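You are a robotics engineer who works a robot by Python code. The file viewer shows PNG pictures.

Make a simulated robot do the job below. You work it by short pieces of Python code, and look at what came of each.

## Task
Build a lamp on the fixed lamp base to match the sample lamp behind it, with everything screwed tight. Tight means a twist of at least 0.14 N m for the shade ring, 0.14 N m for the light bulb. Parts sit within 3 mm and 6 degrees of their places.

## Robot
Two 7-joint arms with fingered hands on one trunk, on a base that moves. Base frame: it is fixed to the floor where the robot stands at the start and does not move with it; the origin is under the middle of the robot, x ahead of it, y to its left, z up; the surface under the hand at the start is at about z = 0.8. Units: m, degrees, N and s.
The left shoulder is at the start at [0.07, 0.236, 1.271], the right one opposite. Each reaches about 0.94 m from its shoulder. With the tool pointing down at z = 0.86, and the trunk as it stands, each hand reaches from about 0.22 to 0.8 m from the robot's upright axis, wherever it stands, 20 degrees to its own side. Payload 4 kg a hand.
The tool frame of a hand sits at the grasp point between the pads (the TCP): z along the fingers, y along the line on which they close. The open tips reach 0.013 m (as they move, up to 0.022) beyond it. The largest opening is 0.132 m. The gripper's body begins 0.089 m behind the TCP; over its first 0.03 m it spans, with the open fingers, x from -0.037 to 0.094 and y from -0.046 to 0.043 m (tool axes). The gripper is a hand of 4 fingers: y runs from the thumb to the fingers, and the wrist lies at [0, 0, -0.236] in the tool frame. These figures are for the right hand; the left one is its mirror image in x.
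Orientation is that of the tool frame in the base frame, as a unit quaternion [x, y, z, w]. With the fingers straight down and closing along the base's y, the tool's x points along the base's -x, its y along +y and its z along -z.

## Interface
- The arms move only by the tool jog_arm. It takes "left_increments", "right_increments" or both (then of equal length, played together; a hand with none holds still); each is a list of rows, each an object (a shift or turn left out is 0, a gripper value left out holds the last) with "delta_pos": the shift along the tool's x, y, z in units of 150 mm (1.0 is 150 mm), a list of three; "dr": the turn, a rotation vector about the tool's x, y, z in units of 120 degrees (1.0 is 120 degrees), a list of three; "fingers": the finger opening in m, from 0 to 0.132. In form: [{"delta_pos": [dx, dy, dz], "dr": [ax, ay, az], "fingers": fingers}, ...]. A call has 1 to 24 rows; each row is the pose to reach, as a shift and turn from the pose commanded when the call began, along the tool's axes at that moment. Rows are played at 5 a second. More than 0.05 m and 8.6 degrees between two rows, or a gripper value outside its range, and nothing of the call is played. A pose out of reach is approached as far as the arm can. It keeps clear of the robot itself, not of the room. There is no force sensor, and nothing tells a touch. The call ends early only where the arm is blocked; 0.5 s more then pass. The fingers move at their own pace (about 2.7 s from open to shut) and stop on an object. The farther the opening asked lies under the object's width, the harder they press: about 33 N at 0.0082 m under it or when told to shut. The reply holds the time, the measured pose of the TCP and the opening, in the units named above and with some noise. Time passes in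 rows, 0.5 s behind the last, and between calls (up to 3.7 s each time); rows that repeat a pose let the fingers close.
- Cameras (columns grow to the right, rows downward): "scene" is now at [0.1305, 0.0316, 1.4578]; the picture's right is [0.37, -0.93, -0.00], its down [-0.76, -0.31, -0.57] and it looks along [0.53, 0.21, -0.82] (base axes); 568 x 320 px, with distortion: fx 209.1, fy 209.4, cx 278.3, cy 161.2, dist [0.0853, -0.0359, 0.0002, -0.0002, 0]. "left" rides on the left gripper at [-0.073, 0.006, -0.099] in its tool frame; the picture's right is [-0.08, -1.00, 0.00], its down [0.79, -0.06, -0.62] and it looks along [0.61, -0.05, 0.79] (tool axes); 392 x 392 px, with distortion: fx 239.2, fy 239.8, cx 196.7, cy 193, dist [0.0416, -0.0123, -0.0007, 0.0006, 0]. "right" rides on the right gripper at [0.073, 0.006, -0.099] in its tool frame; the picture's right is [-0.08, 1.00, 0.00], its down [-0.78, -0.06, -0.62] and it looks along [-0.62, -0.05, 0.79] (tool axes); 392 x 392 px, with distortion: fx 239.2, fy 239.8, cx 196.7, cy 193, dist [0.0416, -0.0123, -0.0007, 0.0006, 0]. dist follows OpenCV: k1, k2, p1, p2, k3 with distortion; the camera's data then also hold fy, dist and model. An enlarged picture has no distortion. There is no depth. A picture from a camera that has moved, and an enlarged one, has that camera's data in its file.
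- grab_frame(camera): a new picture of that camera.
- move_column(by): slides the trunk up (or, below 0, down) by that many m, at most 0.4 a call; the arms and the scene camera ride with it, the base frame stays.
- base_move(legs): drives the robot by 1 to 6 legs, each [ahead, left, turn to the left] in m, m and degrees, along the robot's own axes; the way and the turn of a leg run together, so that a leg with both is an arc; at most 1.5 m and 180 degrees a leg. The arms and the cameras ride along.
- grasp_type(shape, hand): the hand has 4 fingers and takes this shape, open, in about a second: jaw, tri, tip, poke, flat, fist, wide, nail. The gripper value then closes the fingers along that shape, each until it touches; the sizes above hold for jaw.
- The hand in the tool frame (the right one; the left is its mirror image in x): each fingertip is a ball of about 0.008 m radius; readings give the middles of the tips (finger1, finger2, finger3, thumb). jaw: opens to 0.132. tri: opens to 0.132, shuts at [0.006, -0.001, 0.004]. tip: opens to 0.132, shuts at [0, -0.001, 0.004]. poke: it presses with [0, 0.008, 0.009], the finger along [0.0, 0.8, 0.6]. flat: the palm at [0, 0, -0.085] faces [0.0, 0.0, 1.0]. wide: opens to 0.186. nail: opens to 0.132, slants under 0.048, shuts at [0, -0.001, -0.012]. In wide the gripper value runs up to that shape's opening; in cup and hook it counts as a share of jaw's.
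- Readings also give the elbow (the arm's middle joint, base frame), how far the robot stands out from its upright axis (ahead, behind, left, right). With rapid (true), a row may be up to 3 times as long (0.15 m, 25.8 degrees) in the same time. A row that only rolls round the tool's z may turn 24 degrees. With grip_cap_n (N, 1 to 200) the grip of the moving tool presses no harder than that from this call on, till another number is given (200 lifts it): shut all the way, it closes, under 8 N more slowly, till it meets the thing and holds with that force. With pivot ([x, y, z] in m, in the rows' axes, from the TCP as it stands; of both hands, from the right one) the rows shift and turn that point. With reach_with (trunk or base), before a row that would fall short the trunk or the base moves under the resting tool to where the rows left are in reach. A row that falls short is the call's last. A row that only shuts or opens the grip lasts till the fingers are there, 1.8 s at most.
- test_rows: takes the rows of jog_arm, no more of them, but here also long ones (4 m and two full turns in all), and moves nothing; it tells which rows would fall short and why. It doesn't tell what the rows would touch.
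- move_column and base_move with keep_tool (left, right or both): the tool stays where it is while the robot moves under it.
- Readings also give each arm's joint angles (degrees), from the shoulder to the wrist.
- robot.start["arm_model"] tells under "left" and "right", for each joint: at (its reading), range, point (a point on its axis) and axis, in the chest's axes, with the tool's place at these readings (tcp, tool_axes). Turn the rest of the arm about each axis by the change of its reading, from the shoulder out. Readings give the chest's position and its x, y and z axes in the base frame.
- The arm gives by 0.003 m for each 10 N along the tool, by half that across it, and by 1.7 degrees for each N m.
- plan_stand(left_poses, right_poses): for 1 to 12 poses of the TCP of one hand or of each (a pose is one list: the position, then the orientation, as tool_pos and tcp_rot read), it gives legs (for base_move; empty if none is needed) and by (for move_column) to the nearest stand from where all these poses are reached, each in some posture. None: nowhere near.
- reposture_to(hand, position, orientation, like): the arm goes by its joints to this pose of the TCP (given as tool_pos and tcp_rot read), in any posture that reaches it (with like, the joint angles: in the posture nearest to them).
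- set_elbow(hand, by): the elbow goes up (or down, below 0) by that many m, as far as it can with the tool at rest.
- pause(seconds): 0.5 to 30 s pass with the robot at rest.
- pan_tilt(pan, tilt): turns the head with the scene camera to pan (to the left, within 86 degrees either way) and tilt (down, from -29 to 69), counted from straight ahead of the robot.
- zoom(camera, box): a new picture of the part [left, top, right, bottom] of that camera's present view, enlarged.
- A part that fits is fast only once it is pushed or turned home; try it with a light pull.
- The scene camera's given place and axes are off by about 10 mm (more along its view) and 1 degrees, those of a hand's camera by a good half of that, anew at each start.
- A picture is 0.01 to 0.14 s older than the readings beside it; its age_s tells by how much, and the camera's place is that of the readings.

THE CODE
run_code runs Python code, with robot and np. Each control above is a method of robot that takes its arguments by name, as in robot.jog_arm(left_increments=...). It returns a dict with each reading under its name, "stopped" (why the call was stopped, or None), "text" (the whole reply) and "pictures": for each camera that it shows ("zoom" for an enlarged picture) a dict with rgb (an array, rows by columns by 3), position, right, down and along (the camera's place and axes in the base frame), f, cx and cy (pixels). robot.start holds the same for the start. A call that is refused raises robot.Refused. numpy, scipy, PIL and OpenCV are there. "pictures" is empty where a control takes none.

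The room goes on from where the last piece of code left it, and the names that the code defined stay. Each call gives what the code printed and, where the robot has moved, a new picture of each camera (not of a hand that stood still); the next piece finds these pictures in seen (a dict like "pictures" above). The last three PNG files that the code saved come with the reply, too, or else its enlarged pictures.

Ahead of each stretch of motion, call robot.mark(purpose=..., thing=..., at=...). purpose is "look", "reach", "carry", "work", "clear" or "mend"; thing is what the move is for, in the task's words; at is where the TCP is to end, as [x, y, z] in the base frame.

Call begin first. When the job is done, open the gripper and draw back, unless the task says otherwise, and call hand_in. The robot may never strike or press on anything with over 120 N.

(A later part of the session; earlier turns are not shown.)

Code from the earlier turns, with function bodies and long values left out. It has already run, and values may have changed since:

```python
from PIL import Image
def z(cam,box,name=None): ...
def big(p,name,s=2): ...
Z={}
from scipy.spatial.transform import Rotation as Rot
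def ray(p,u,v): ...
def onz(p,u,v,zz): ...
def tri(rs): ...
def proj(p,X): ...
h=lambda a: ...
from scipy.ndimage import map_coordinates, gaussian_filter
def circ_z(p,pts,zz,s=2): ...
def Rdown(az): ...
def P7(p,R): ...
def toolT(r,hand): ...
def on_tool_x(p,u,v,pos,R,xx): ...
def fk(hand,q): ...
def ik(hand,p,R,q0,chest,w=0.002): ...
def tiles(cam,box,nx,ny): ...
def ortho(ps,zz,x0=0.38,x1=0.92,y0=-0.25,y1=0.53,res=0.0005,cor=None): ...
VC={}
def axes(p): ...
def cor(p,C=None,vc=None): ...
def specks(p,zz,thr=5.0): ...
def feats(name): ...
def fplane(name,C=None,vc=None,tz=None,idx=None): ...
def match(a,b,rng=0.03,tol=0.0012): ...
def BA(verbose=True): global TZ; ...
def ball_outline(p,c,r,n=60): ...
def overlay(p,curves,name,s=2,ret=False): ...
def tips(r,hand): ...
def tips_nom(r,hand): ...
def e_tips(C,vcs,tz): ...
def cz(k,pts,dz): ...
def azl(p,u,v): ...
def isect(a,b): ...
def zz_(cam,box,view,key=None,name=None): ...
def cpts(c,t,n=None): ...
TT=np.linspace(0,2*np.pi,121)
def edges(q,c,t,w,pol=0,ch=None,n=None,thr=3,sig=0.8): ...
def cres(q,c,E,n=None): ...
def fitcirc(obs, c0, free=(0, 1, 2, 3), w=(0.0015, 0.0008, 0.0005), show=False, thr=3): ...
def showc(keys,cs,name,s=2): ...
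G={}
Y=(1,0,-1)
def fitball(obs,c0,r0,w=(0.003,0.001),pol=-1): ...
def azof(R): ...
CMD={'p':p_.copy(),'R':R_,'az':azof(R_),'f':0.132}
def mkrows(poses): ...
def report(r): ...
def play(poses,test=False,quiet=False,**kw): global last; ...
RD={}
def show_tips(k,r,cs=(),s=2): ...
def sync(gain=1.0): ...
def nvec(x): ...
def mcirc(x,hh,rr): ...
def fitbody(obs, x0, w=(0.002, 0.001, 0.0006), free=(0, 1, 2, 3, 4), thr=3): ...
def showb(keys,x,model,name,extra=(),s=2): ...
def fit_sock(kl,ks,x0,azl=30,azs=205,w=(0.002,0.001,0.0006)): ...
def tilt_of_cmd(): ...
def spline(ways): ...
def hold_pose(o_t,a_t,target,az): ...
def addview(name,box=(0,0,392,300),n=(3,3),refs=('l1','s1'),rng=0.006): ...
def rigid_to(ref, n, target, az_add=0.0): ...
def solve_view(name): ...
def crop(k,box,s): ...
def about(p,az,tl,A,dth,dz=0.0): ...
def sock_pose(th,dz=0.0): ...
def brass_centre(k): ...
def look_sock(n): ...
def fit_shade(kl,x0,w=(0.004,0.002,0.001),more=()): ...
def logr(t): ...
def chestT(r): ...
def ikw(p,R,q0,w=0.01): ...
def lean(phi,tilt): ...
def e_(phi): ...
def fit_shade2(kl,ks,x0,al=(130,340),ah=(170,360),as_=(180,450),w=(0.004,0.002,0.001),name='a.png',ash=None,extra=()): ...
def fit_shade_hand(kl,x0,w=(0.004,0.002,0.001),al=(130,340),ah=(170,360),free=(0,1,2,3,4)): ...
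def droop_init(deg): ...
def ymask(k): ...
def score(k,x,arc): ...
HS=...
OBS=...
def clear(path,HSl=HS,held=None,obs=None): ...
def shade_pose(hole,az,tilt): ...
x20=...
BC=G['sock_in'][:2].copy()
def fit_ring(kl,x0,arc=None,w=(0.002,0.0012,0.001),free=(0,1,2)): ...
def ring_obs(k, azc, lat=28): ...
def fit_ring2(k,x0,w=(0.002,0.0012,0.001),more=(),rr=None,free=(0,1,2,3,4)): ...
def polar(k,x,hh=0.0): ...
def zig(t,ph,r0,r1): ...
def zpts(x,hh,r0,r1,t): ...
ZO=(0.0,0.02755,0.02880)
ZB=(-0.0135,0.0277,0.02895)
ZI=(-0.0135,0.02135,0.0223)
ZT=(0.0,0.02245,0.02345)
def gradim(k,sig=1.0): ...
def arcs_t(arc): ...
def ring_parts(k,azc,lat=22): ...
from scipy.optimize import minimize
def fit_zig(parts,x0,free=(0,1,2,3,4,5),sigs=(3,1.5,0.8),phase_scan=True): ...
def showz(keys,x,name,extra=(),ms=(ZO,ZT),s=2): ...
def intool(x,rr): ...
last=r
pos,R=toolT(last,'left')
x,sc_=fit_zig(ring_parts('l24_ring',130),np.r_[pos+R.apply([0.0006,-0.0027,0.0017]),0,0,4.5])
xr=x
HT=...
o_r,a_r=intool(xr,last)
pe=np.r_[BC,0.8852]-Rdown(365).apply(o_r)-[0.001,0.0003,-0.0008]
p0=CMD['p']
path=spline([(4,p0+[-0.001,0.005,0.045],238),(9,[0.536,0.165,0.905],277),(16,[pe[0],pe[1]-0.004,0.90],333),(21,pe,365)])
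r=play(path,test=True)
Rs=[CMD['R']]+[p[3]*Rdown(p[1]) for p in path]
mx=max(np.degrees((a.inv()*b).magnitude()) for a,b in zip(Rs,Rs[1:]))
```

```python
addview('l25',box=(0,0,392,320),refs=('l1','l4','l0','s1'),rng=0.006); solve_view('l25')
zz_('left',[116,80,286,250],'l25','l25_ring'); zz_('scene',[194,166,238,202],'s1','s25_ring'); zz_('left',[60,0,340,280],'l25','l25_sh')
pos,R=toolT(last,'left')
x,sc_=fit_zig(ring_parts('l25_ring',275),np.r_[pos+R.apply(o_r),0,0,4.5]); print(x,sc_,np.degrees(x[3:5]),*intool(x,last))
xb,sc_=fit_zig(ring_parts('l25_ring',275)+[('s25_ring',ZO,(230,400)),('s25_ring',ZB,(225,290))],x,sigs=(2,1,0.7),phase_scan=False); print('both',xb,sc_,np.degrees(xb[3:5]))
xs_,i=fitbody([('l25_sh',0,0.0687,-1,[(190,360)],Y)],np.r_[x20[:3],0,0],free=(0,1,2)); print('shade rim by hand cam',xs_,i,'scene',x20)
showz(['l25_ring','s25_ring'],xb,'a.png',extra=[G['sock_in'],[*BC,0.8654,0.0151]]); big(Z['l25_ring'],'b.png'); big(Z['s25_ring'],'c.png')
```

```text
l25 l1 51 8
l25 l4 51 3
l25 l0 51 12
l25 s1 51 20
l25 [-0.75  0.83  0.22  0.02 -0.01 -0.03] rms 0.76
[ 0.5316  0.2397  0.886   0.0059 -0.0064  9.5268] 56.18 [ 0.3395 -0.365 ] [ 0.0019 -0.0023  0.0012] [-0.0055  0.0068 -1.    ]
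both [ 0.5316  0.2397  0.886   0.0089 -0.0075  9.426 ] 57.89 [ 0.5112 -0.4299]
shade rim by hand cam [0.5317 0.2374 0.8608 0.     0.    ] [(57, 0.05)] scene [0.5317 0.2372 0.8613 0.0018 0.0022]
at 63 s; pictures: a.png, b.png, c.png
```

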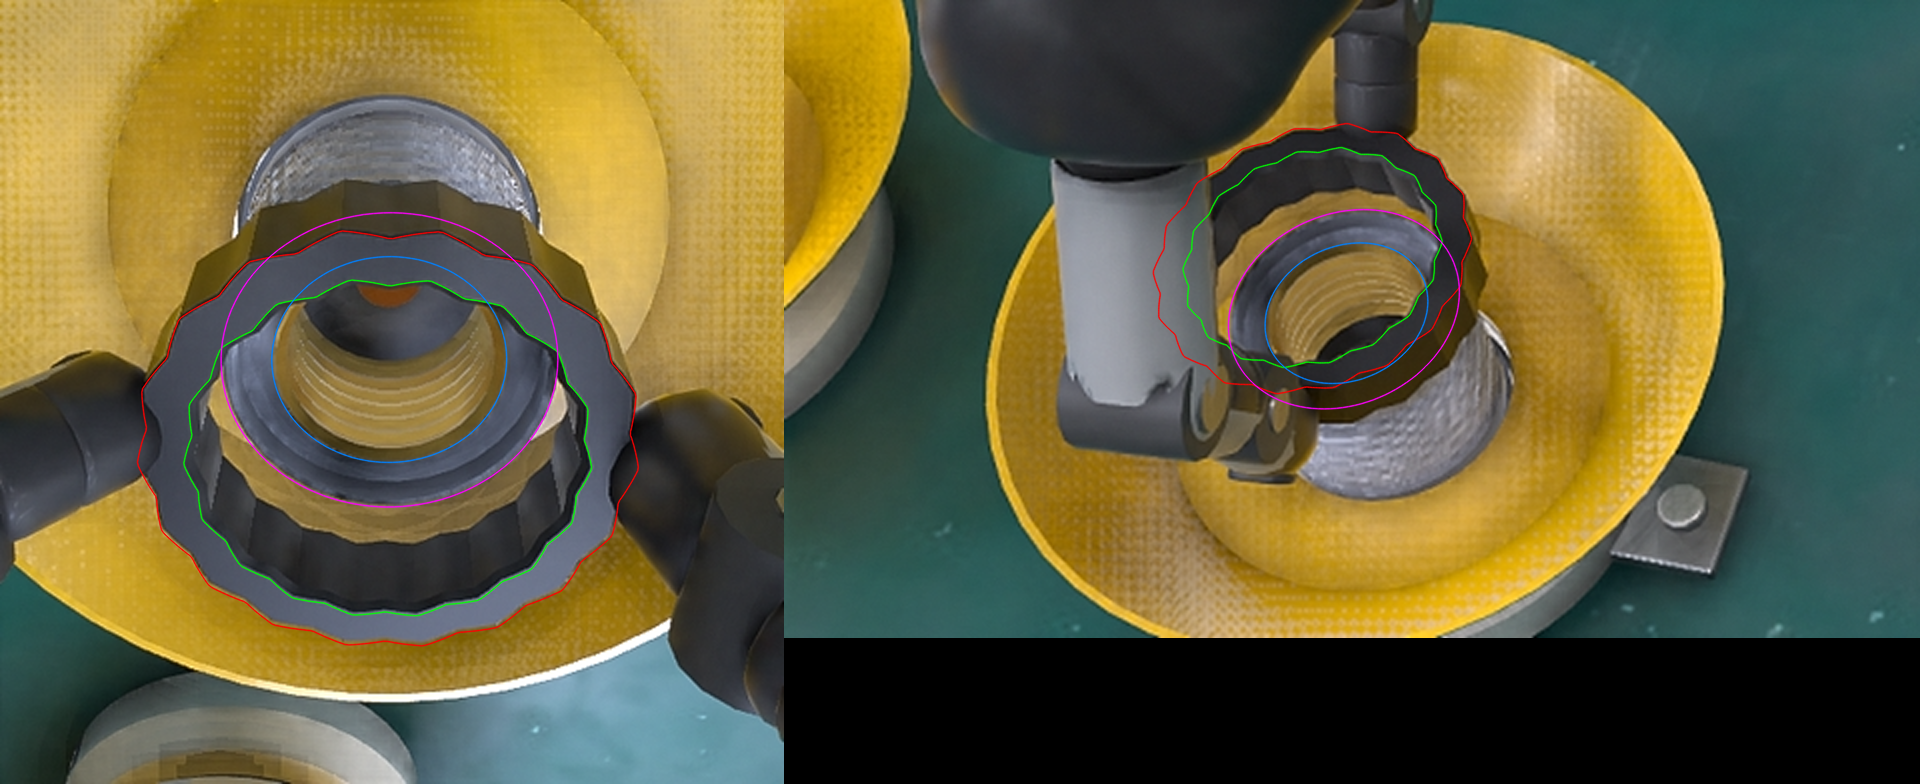

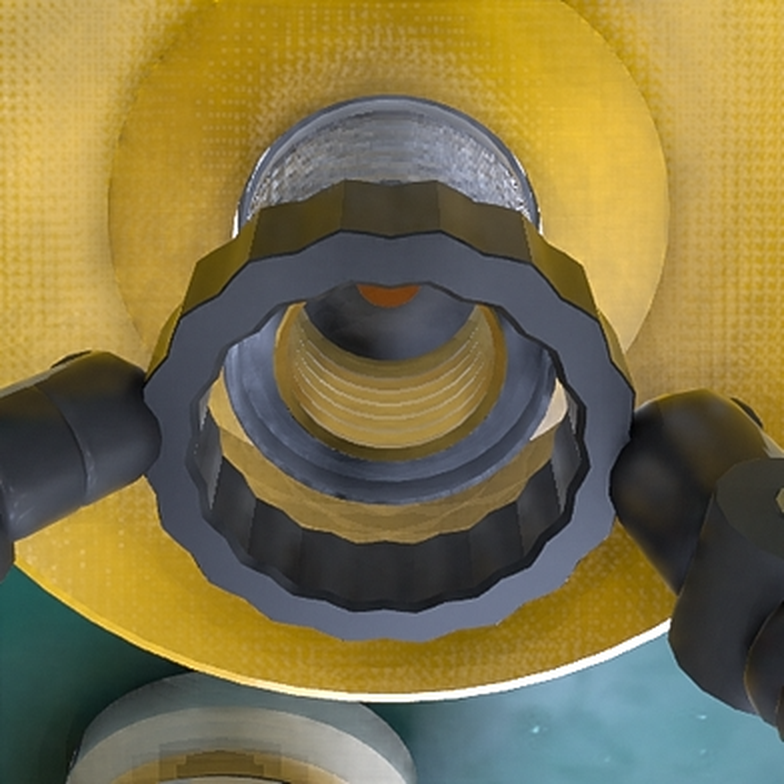

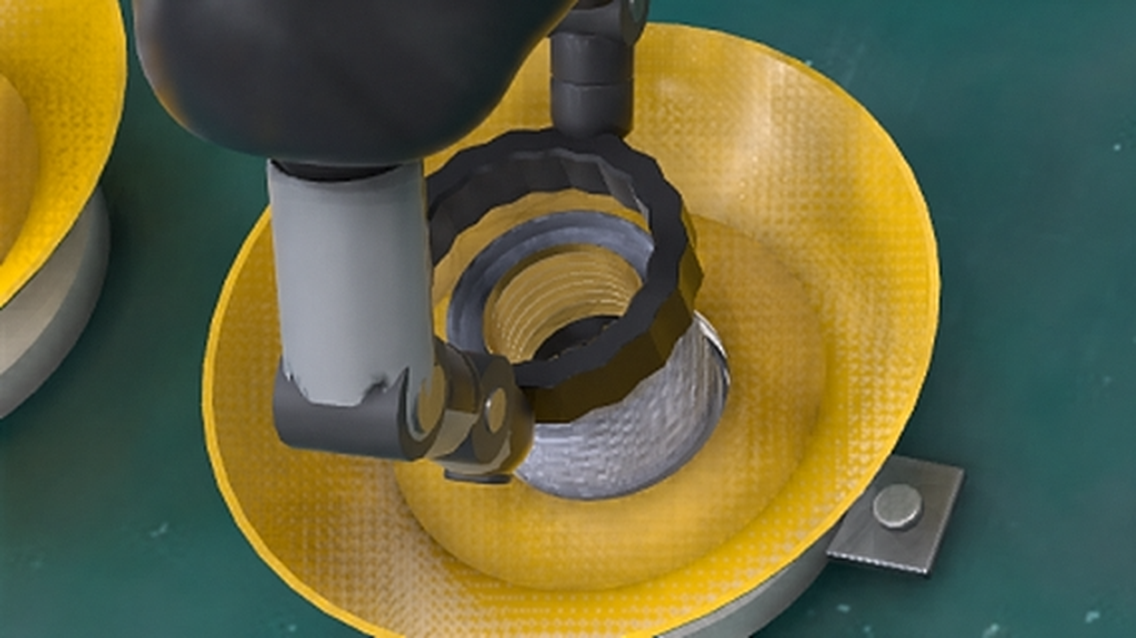

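```python
p0=CMD['p']; dxy=BC-xb[:2]
robot.mark(purpose='work',thing='shade ring',at=[float(BC[0]),float(BC[1]),0.849])
play(spline([(2,p0+np.r_[dxy,-0.002],365),(7,p0+np.r_[dxy,-0.0125],365)]))
NV=[26]
def look_ring(z0=None,ph=None,scene=True,name='a.png',view=True):
    n=NV[0]; NV[0]+=1; v='l%d'%n; kl=v+'_ring'; ks='s%d_ring'%n
    pos,R=toolT(last,'left'); azc=azof(R)-90; RD[v]=last
    zz_('left',[106,70,296,260],v,kl); zz_('scene',[192,166,240,208],'s1',ks)
    # the socket's top fixes the camera's small pose error
    q=cor(Z[kl]); 
    c,i=fitcirc([(kl,1,None,(-1,0,1))],[*BC,0.8654,0.0151],free=(0,1,2),w=(0.003,0.0015,0.0008)); 
    err=c[:3]-np.r_[BC,0.8654]
    VC[v]=np.r_[-axes(Z[kl]).T@err,0,0,0]; print('cam shift',np.round(-err*1000,1),i)
    best=None
    for z_ in ([z0] if z0 else [pos[2]-0.0015,pos[2]+0.002,pos[2]+0.005]):
        x,sc_=fit_zig(ring_parts(kl,azc)[:2],np.r_[BC,z_,0,0,0],sigs=(4,2,1,0.7))
        if best is None or sc_>best[1]: best=(x,sc_)
    x,sc_=best; tp=pos-err
    print('ring',x,sc_,'tilt',np.degrees(x[3:5]),'off mm',np.round((x[:2]-BC)*1000,1),'true tcp',tp,'in tool',R.inv().apply(x[:3]-tp))
    showz([kl,ks],x,name,extra=[G['sock_in'],[*BC,0.8654,0.0151]]); return x,tp
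xr,tp=look_ring()
```

```text
rows 7 max step 0.0028 0.0
t 64.2 stopped None pos [0.5326 0.2361 0.8743] err mm [-0.4 -0.4 -0.9] az 4.94 rot err [ 0.08 -0.08 -0.06] gap 0.0512
  q [90.7, 72.3, -111.0, 124.8, -72.9, -11.6, 155.8] elbow [0.4004, 0.4709, 1.278] chest [0.106, -0.0432, 1.287] 
  tips [[-0.0234, 0.0779, 0.0036], [-0.0003, 0.0325, 0.0049], [0.0229, 0.0835, 0.0024], [-0.0002, -0.0365, 0.0033]]
cam shift [ 1.7  0.6 -0. ] [(120, 0.07)]
ring [ 0.5318  0.2376  0.8742  0.0144 -0.0174  9.4406] 60.94 tilt [ 0.8275 -0.9951] off mm [ 0.3 -0.8] true tcp [0.5343 0.2367 0.8743] in tool [ 0.0011 -0.0024  0.0001]
at 64 s; pictures: scene, left, a.png
```

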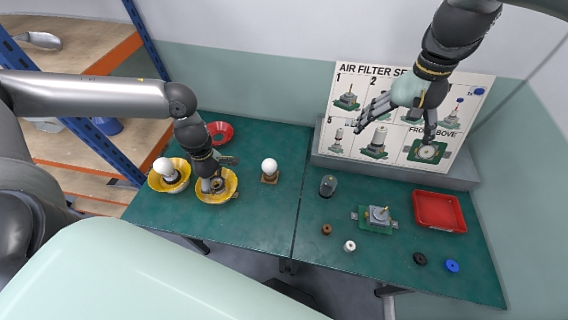

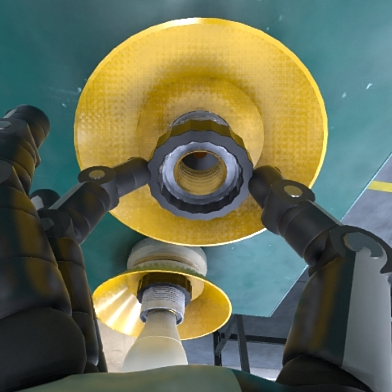

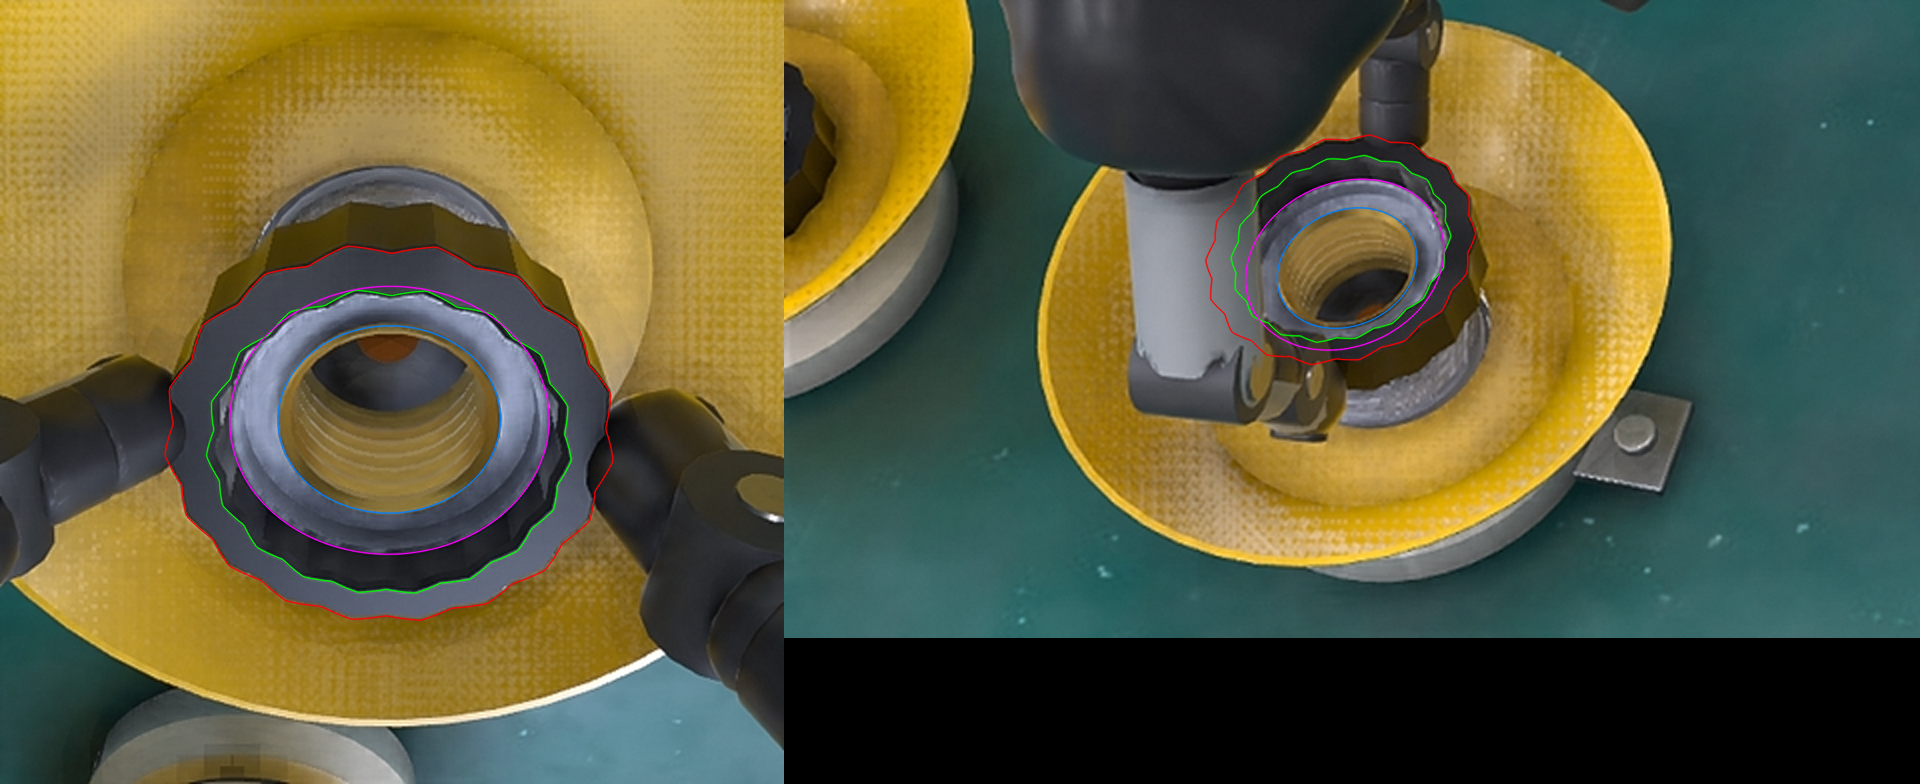

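```python
p0=CMD['p']
play(spline([(1,p0+[-0.0001,0.0005,-0.001],365),(4,p0+[-0.0002,0.0007,-0.008],365)]))
xr,tp=look_ring()
```

```text
rows 4 max step 0.0031 0.0
t 65.2 stopped None pos [0.5331 0.2372 0.867 ] err mm [ 0.3 -0.  -0.2] az 4.78 rot err [ 0.08 -0.08 -0.22] gap 0.0512
  q [89.6, 72.2, -111.4, 124.1, -71.7, -12.4, 154.9] elbow [0.3989, 0.4702, 1.2721] chest [0.1061, -0.0433, 1.287] 
  tips [[-0.0234, 0.0779, 0.0036], [-0.0003, 0.0325, 0.0049], [0.0229, 0.0835, 0.0024], [-0.0002, -0.0365, 0.0033]]
cam shift [2.  0.9 0.7] [(120, 0.09)]
ring [0.5315 0.2389 0.8661 0.0092 0.0336 9.3809] 58.58 tilt [0.5277 1.9269] off mm [0.  0.5] true tcp [0.5351 0.2381 0.8677] in tool [ 0.0011 -0.0035  0.0015]
at 65 s; pictures: scene, left, a.png
```

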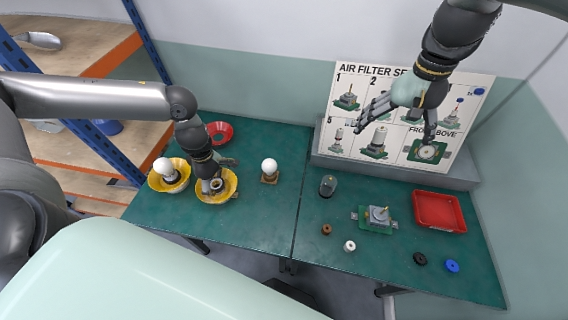

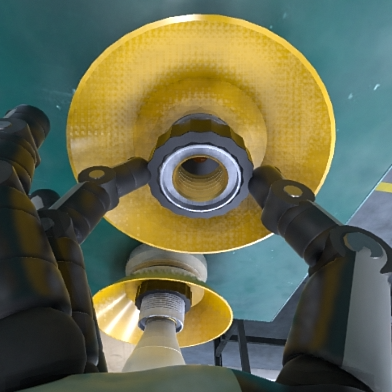

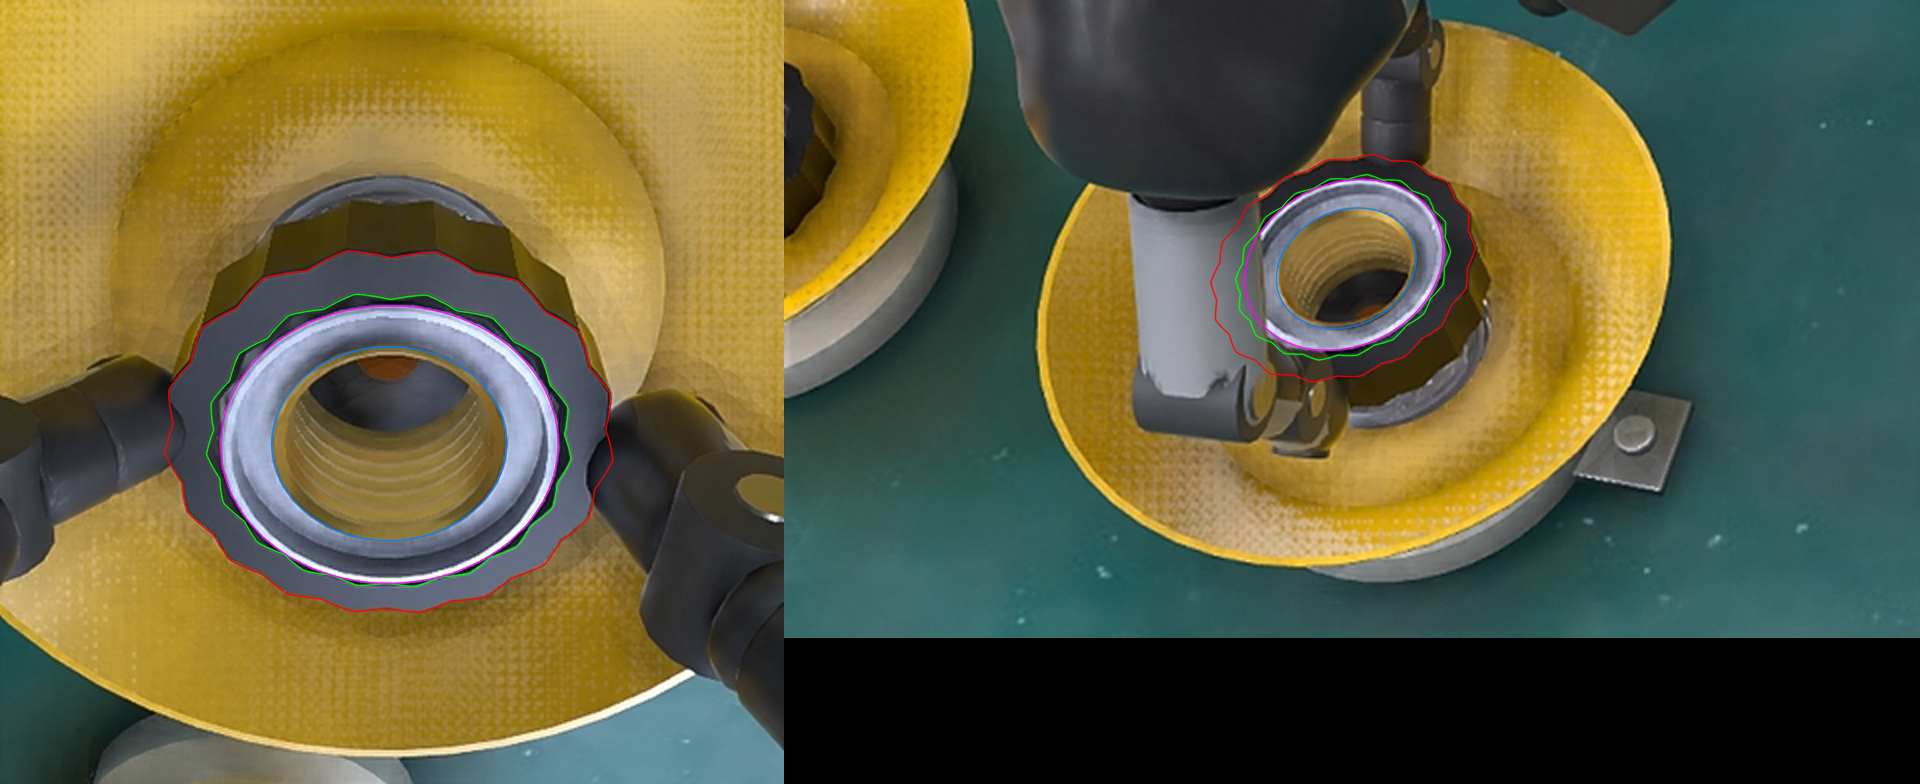

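```python
p0=CMD['p']
play(spline([(6,p0+[-0.0003,-0.0002,-0.0135],365)]))
xr,tp=look_ring()
```

```text
rows 6 max step 0.0033 0.0
t 66.7 stopped None pos [0.5343 0.2378 0.8551] err mm [1.8 0.8 1.4] az 4.78 rot err [ 0.01 -0.16 -0.22] gap 0.0512
  q [87.7, 71.6, -111.9, 122.9, -69.7, -13.7, 154.0] elbow [0.4024, 0.4694, 1.2675] chest [0.1059, -0.0437, 1.287] 
  tips [[-0.0234, 0.0779, 0.0036], [-0.0003, 0.0325, 0.0049], [0.0229, 0.0835, 0.0024], [-0.0002, -0.0365, 0.0033]]
cam shift [1.5 1.2 1.8] [(120, 0.1)]
ring [ 0.5316  0.2379  0.8543  0.0337 -0.0261 10.1806] 54.39 tilt [ 1.9296 -1.4983] off mm [ 0.1 -0.4] true tcp [0.5358 0.239  0.8569] in tool [-0.0007 -0.0042  0.0026]
at 67 s; pictures: scene, left, a.png
```

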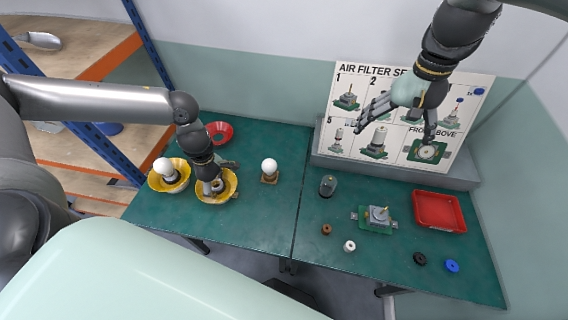

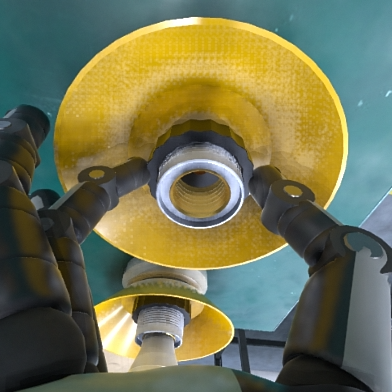

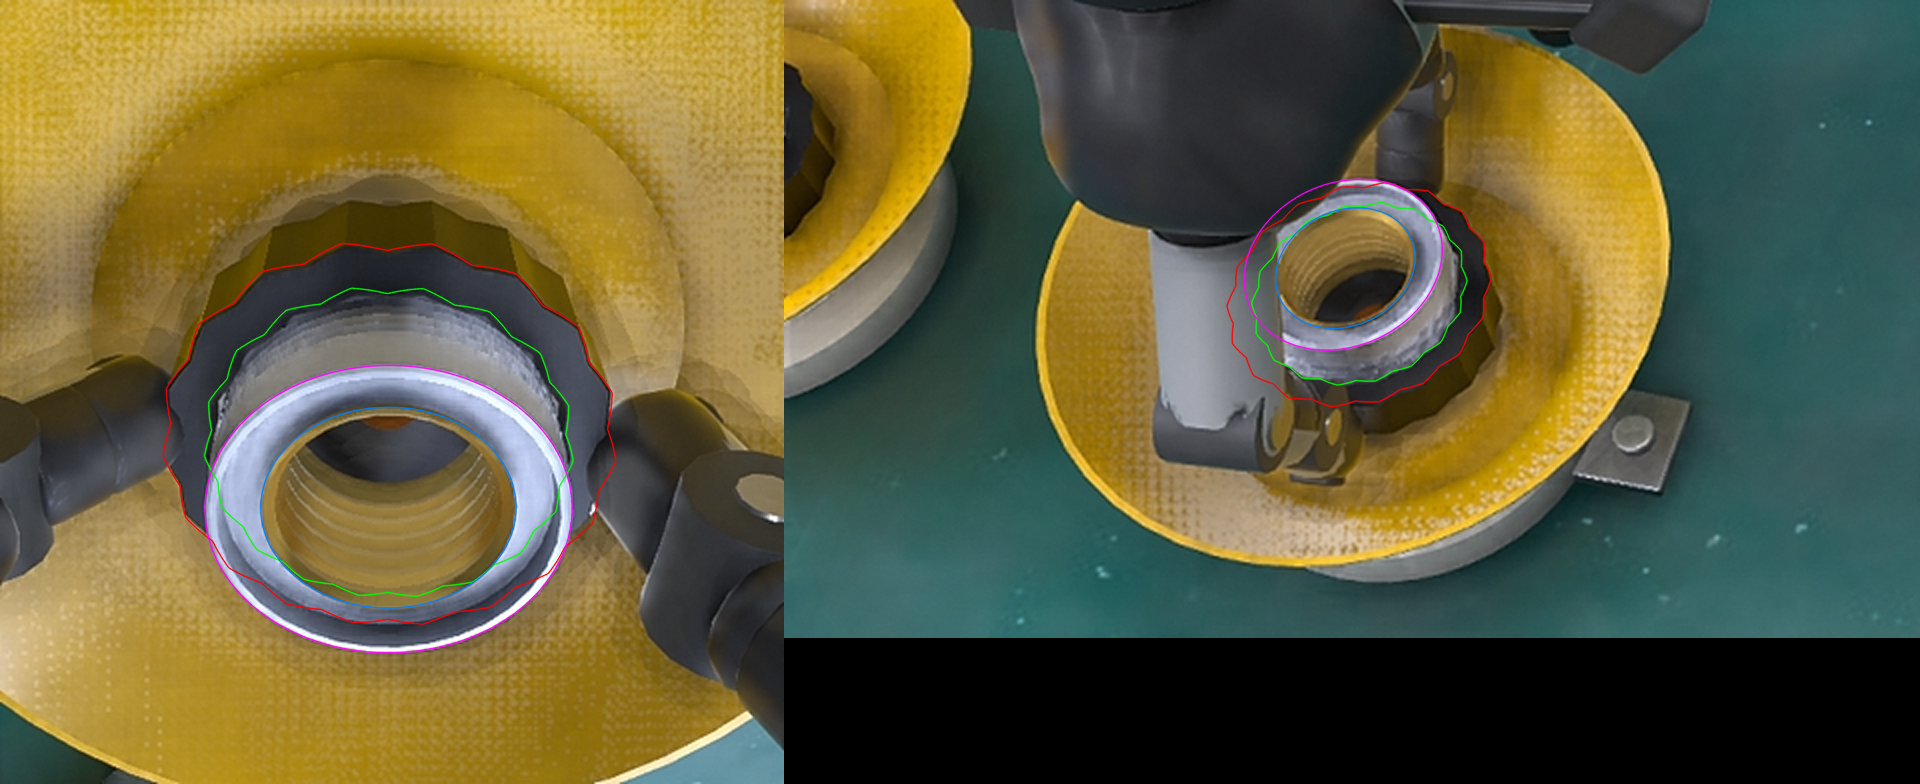

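```python
O_R=np.array([0.0008,-0.0028,0.0])
AX=(CMD['p']+Rdown(365).apply(O_R))[:2]-[0.0003,0]; print(AX,AX-BC)
def onaxis(az,zz,o=None):
    return np.r_[AX,zz]-Rdown(az).apply(O_R if o is None else o)
def ease(n):
    v=np.ones(n); v[0]=v[-1]=0.45
    if n>5: v[1]=v[-2]=0.85
    return np.cumsum(v)/v.sum()
def stroke(az1,dz,n,f=None,o=None):
    az0=CMD['az']; z0=CMD['p'][2]
    return [(onaxis(az0+(az1-az0)*s,z0+dz*s,o),az0+(az1-az0)*s,f) for s in ease(n)]
path=stroke(125,-0.0015,17)
try: play(path)
except robot.Refused as ex: print('refused',ex)
```

```text
[0.5294 0.2376] [-0.0021 -0.0008]
t 70.4 stopped None pos [0.5295 0.2412 0.8513] err mm [ 1.1  0.9 -0.9] az 124.91 rot err [-0.11 -0.03 -0.09] gap 0.0517
  q [96.9, 71.0, -123.3, 123.5, -65.8, -12.7, -85.7] elbow [0.405, 0.4673, 1.2849] chest [0.1064, -0.042, 1.2848] 
  tips [[-0.0234, 0.0779, 0.0036], [0.0002, 0.0313, 0.0043], [0.0229, 0.0835, 0.0024], [0.0005, -0.0387, 0.0035]]
at 70 s; pictures: scene, left
```

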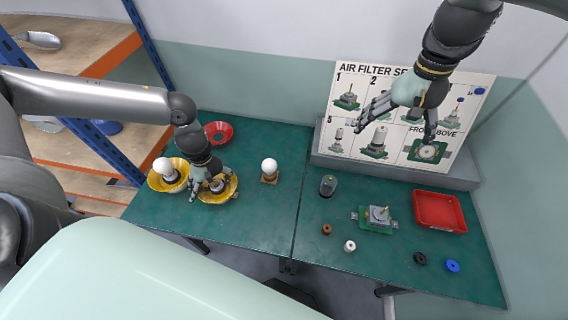

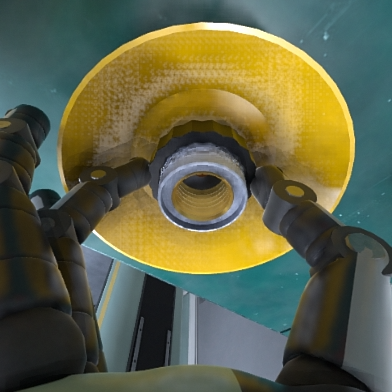

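```python
def look_ring(name='a.png',sarc=None,free=(2,5)):
    n=NV[0]; NV[0]+=1; v='l%d'%n; kl=v+'_ring'; ks='s%d_ring'%n
    pos,R=toolT(last,'left'); azc=azof(R)-90; RD[v]=last
    zz_('left',[101,70,301,270],v,kl); zz_('scene',[192,166,240,208],'s1',ks)
    im=Z[kl]['rgb'].astype(float)
    c,i=fitcirc([(kl,-1,(azc+60,azc+300))],G['sock_in'],free=(0,1),w=(0.003,0.0015,0.0008))
    c,i=fitcirc([(kl,-1,(azc+60,azc+300))],c,free=(0,1,2),w=(0.001,0.0006))
    err=c[:3]-G['sock_in'][:3]
    VC[v]=np.r_[-axes(Z[kl]).T@err,0,0,0]; print('cam shift',np.round(-err*1000,1),i)
    parts=[(kl,ZO,(azc-70,azc+70)),(kl,ZB,(azc-45,azc+45))]
    Gs=np.sqrt(gaussian_filter(gradim(kl),1.0)); q=cor(Z[kl])
    def cost(x): return np.concatenate([map_coordinates(Gs,proj(q,zpts(x,*m,arcs_t(arc))).T[::-1],order=1,mode='nearest') for k,m,arc in parts]).mean()
    best=max(((cost(np.r_[BC,z_,0,0,ph]),z_,ph) for z_ in np.arange(0.845,0.857,0.0003) for ph in np.arange(0,20,1.5)))
    x,sc_=fit_zig(parts,np.r_[BC,best[1],0,0,best[2]],free=free,sigs=(1.2,0.7),phase_scan=False); tp=pos-err
    print('ring',x,sc_,'phase in hand',round((x[5]-azof(R))%20,1),'true tcp',tp,'in tool',R.inv().apply(x[:3]-tp),'true-cmd',np.round((tp-CMD['p'])*1000,1))
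    if sarc:
        xs,s2=fit_zig([(ks,ZO,sarc),(ks,ZB,(max(sarc[0],165),min(sarc[1],275)))],x,free=(2,5),sigs=(1.2,0.7),phase_scan=False); print('scene',xs,s2)
    showz([kl,ks],x,name,extra=[G['sock_in']],ms=(ZO,ZB)); return x,tp
xr,tp=look_ring(sarc=(170,290))
```

```text
cam shift [-1.   0.1  0.3] [(79, 0.02)]
ring [ 0.5315  0.2384  0.8518  0.      0.     10.1665] 58.46 phase in hand 5.3 true tcp [0.5285 0.2413 0.8516] in tool [-0.0008 -0.0041 -0.0002] true-cmd [ 0.1  1.  -0.6]
scene [ 0.5315  0.2384  0.8516  0.      0.     10.4207] 59.8
at 70 s; pictures: a.png
```

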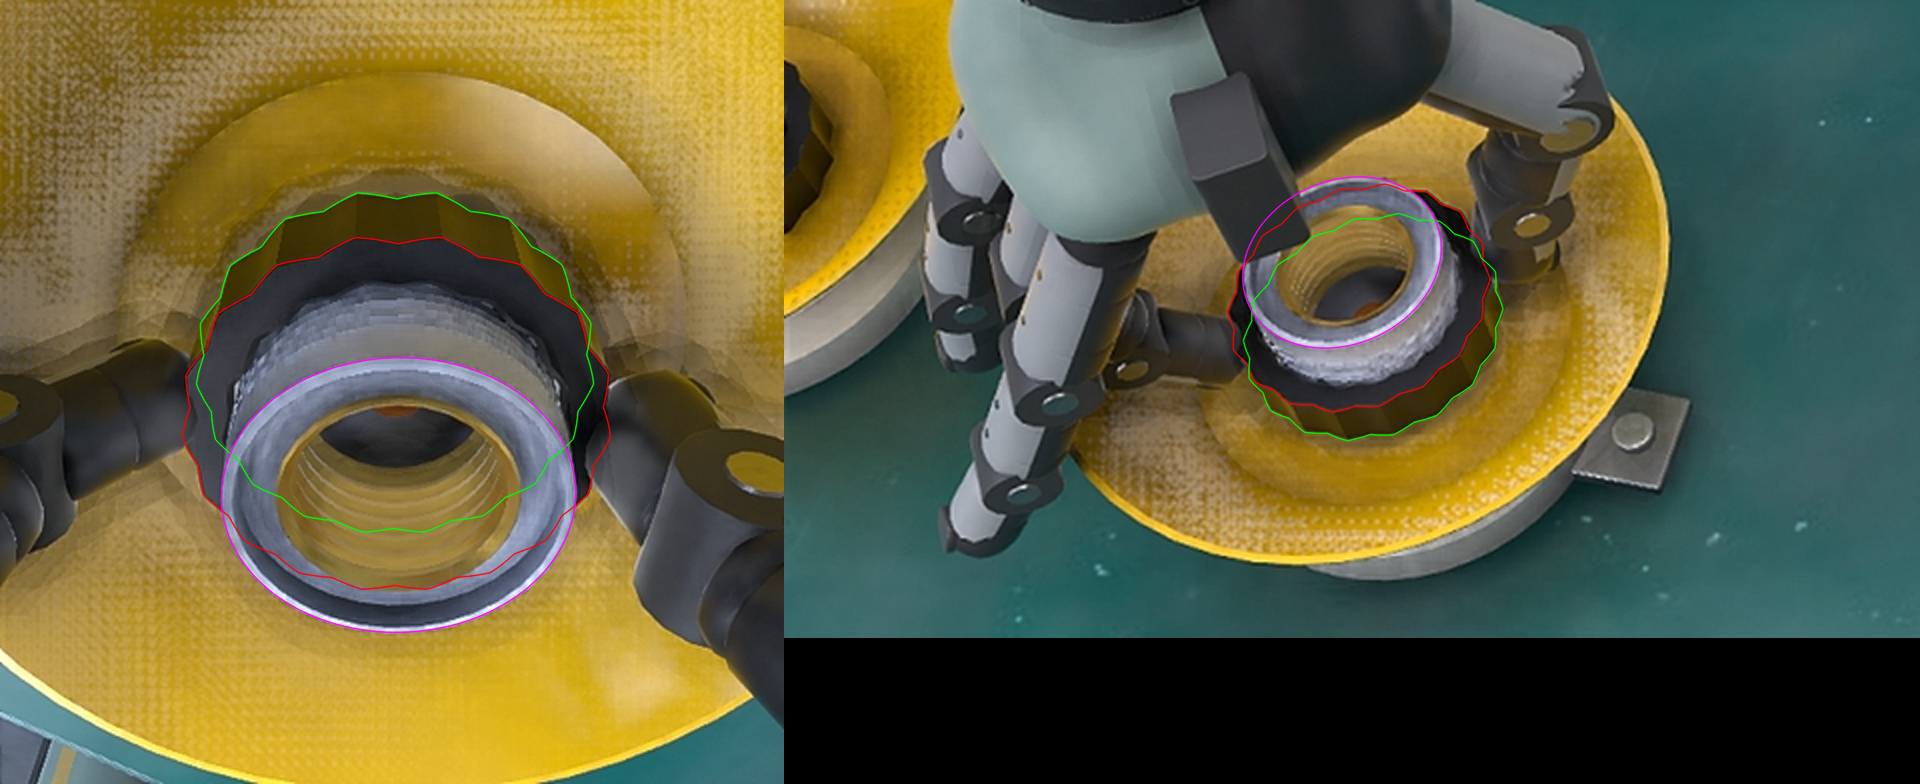

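```python
print('before',fit_zig([('s28_ring',ZO,(235,340)),('s28_ring',ZB,(235,285))],np.r_[BC,0.854,0,0,10],free=(2,5),sigs=(2,1.2,0.7),phase_scan=False))
AX=np.array([0.5298,0.2380]); O_R=np.array([0,-0.002,0.0])
def rewind(az1,zup,zg,fo,fc,n=12):
    az0=CMD['az']; z0=CMD['p'][2]
    ps=[(onaxis(az0,z0+(zup-z0)*0.5),az0,fo-0.004),(onaxis(az0,zup),az0,fo)]
    E=ease(n)
    for i,s in enumerate(E):
        a=az0+(az1-az0)*s; zz=zup if i<n-2 else zup+(zg-zup)*(0.35 if i==n-2 else 0.8)
        ps.append((onaxis(a,zz),a,fo))
    ps+=[(onaxis(az1,zg),az1,fo-0.006),(onaxis(az1,zg),az1,fc)]
    return ps
play(rewind(368,0.855,0.8515,0.065,0.048,n=13))
xr,tp=look_ring(sarc=(235,330))
```

```text
before (array([0.5315, 0.2384, 0.8528, 0.    , 0.    , 9.6774]), np.float64(61.86))
t 75.4 stopped None pos [0.5317 0.2396 0.8513] err mm [-0.1  1.3 -0.2] az 8.03 rot err [0.08 0.09 0.03] gap 0.0514
  q [86.1, 71.6, -111.0, 122.1, -69.4, -13.9, 156.3] elbow [0.4018, 0.4639, 1.271] chest [0.1058, -0.0437, 1.2895] 
  tips [[-0.0227, 0.0902, -0.0034], [0.0003, 0.0316, 0.0057], [0.0228, 0.0903, -0.0023], [-0.0004, -0.0366, 0.0041]]
cam shift [1.4 1.4 0.1] [(80, 0.05)]
ring [0.5315 0.2384 0.8518 0.     0.     9.8033] 60.48 phase in hand 1.8 true tcp [0.5331 0.241  0.8514] in tool [-0.0023 -0.0019 -0.0004] true-cmd [ 1.3  2.7 -0.1]
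scene [ 0.5315  0.2384  0.8513  0.      0.     10.4919] 62.43
at 75 s; pictures: scene, left, a.png
```

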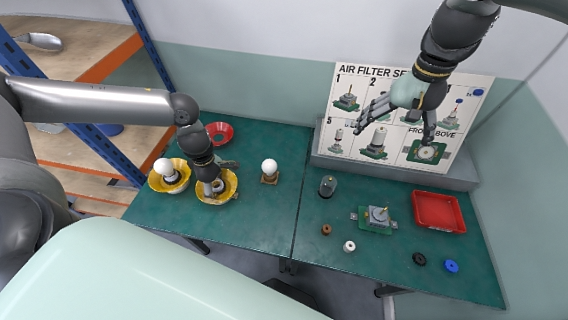

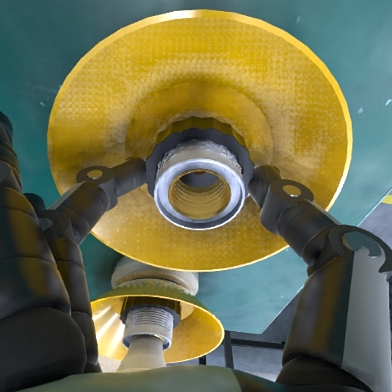

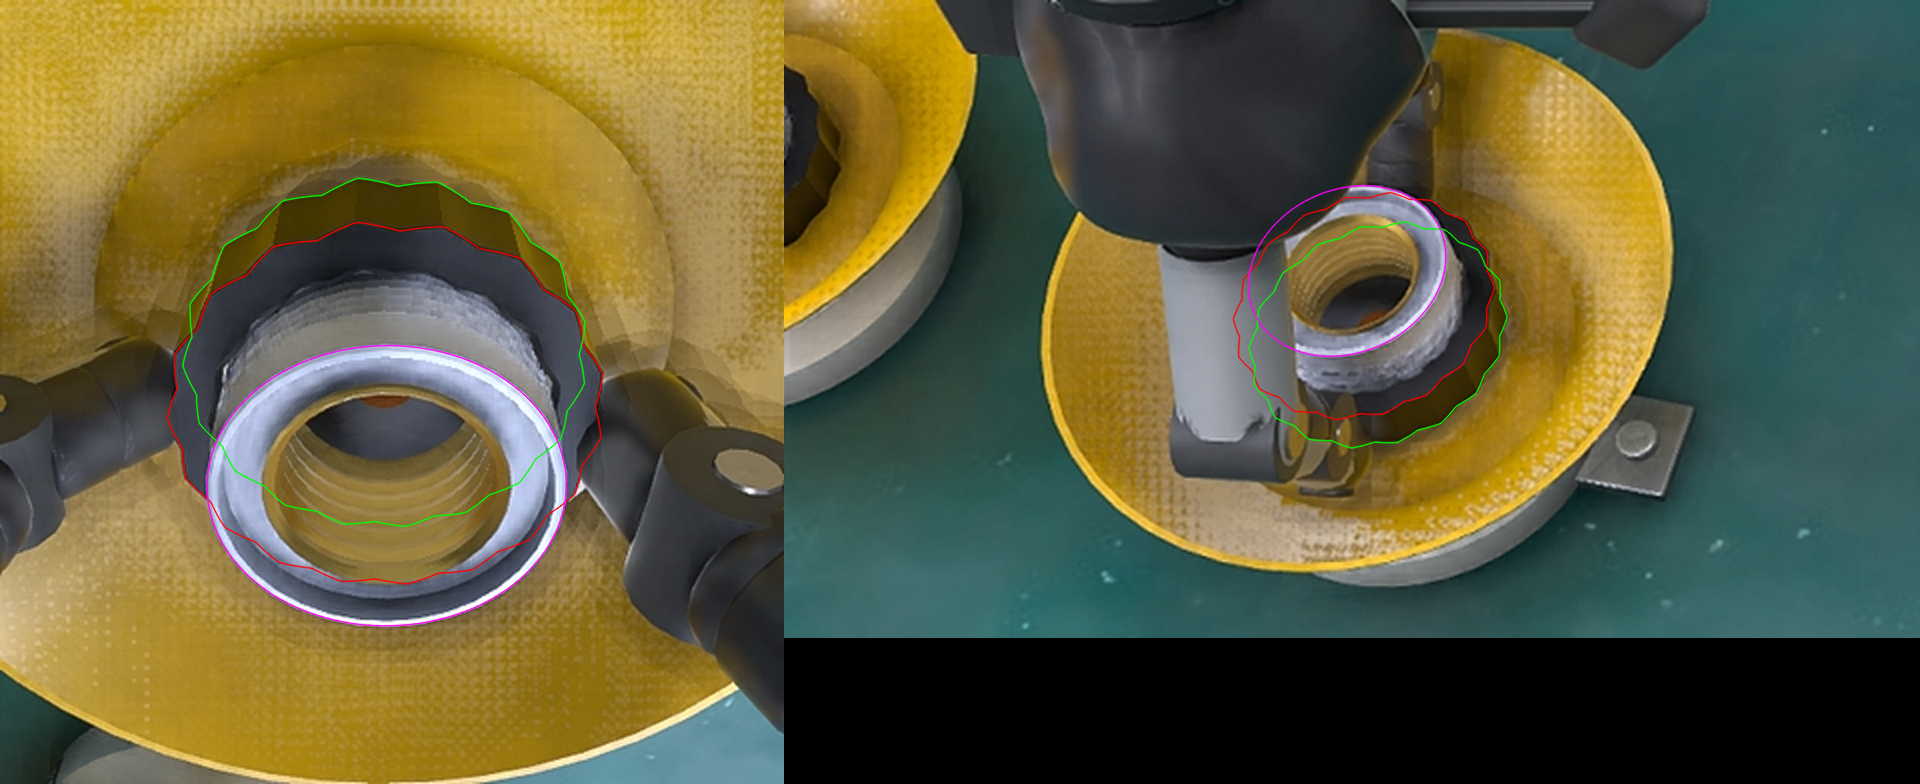

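```python
AX=np.array([0.5300,0.2376])
play(stroke(124,-0.0016,15))
xr,tp=look_ring(sarc=(170,290))
```

```text
t 78.8 stopped None pos [0.5291 0.2378 0.8501] err mm [ 0.2 -1.5  0.2] az 123.97 rot err [-0.25  0.04 -0.03] gap 0.051
  q [91.6, 71.0, -118.6, 122.5, -66.2, -13.8, -87.5] elbow [0.4052, 0.4679, 1.2807] chest [0.1063, -0.0428, 1.2915] 
  tips [[-0.0226, 0.0772, 0.0046], [0.0003, 0.0316, 0.0057], [0.023, 0.0778, 0.0037], [0.0004, -0.0369, 0.0048]]
cam shift [-0.8  0.2  0.3] [(80, 0.02)]
ring [0.5315 0.2384 0.8504 0.     0.     6.4455] 59.19 phase in hand 2.5 true tcp [0.5283 0.238  0.8504] in tool [-0.0029 -0.0014 -0.0001] true-cmd [-0.5 -1.3  0.5]
scene [0.5315 0.2384 0.8503 0.     0.     6.7012] 60.68
at 79 s; pictures: scene, left, a.png
```

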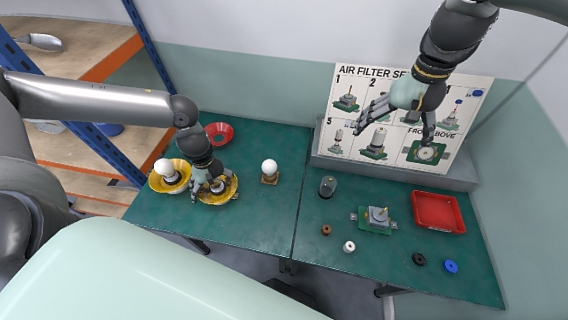

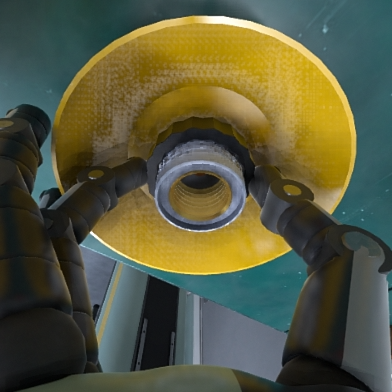

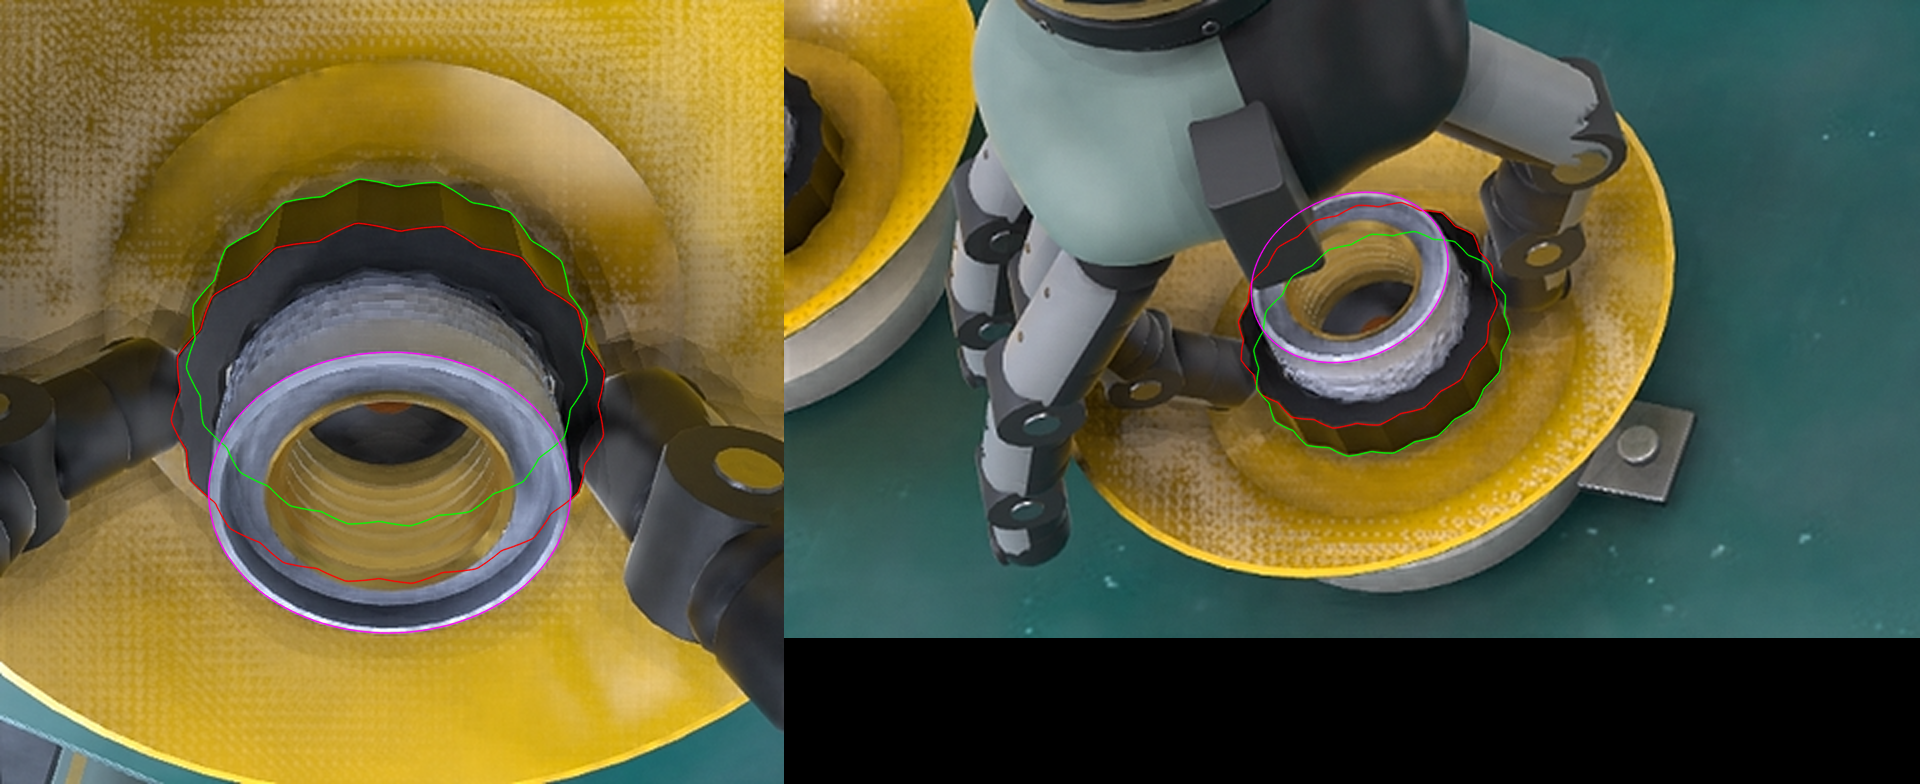

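```python
c,i=fitcirc([('l1_samp',-1,(-180,30),Y),('s_samp',-1,(100,360),Y),('l_samp',-1,None,Y),('s1_samp',-1,(100,370),Y)],G['samp_rim'],w=(0.002,0.001)); G['samp_rim']=c; print('sample rim',c,i)
xs,s2=fit_zig([('s1_samp',ZO,(170,330)),('s_samp',ZO,(160,320)),('l1_samp',ZO,(-90,50)),('l_samp',ZO,(-100,60))],np.r_[c[:2],0.8472,0,0,0],free=(2,5),sigs=(2,1.2,0.7)); print('sample ring',xs,s2)
showz(['l1_samp','s1_samp'],xs,'b.png',ms=(ZO,ZB))
AX=np.array([0.5300,0.2372])
play(rewind(368,0.8545,0.8502,0.065,0.048,n=12))
play(stroke(124,-0.0014,15))
xr,tp=look_ring(sarc=(170,290))
```

```text
sample rim [0.5392 0.4087 0.8608 0.0688] [(59, 0.02), (87, 0.14), (120, 0.04), (90, 0.11)]
sample ring [0.5392 0.4087 0.8464 0.     0.     7.7337] 59.16
t 84.0 stopped None pos [0.5335 0.2374 0.85  ] err mm [ 1.5 -0.1 -0.2] az 7.87 rot err [-0.09  0.08 -0.13] gap 0.0512
  q [73.7, 72.4, -96.8, 121.4, -72.9, -15.7, 154.7] elbow [0.3974, 0.4707, 1.2516] chest [0.106, -0.0428, 1.2915] 
  tips [[-0.0226, 0.0889, -0.0013], [0.0003, 0.0316, 0.0057], [0.0228, 0.0929, -0.0039], [0.0004, -0.0369, 0.0048]]
t 87.5 stopped None pos [0.5306 0.2391 0.8474] err mm [ 1.7  0.2 -1.4] az 123.83 rot err [ 0.    0.   -0.17] gap 0.0511
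  q [78.6, 72.4, -103.3, 121.8, -70.7, -15.6, -89.0] elbow [0.3924, 0.4726, 1.2601] chest [0.1062, -0.0422, 1.2923] 
  tips [[-0.0232, 0.0775, 0.0023], [0.0003, 0.0316, 0.0057], [0.0227, 0.0776, 0.0044], [0.0, -0.0351, 0.0047]]
cam shift [-0.1  0.7 -0.1] [(80, 0.06)]
ring [0.5315 0.2384 0.849  0.     0.     6.3764] 59.23 phase in hand 2.5 true tcp [0.5305 0.2398 0.8473] in tool [-0.0001 -0.0018 -0.0016] true-cmd [ 1.6  1.  -1.5]
scene [0.5315 0.2384 0.8489 0.     0.     6.762 ] 61.01
at 87 s; pictures: scene, b.png, a.png
```

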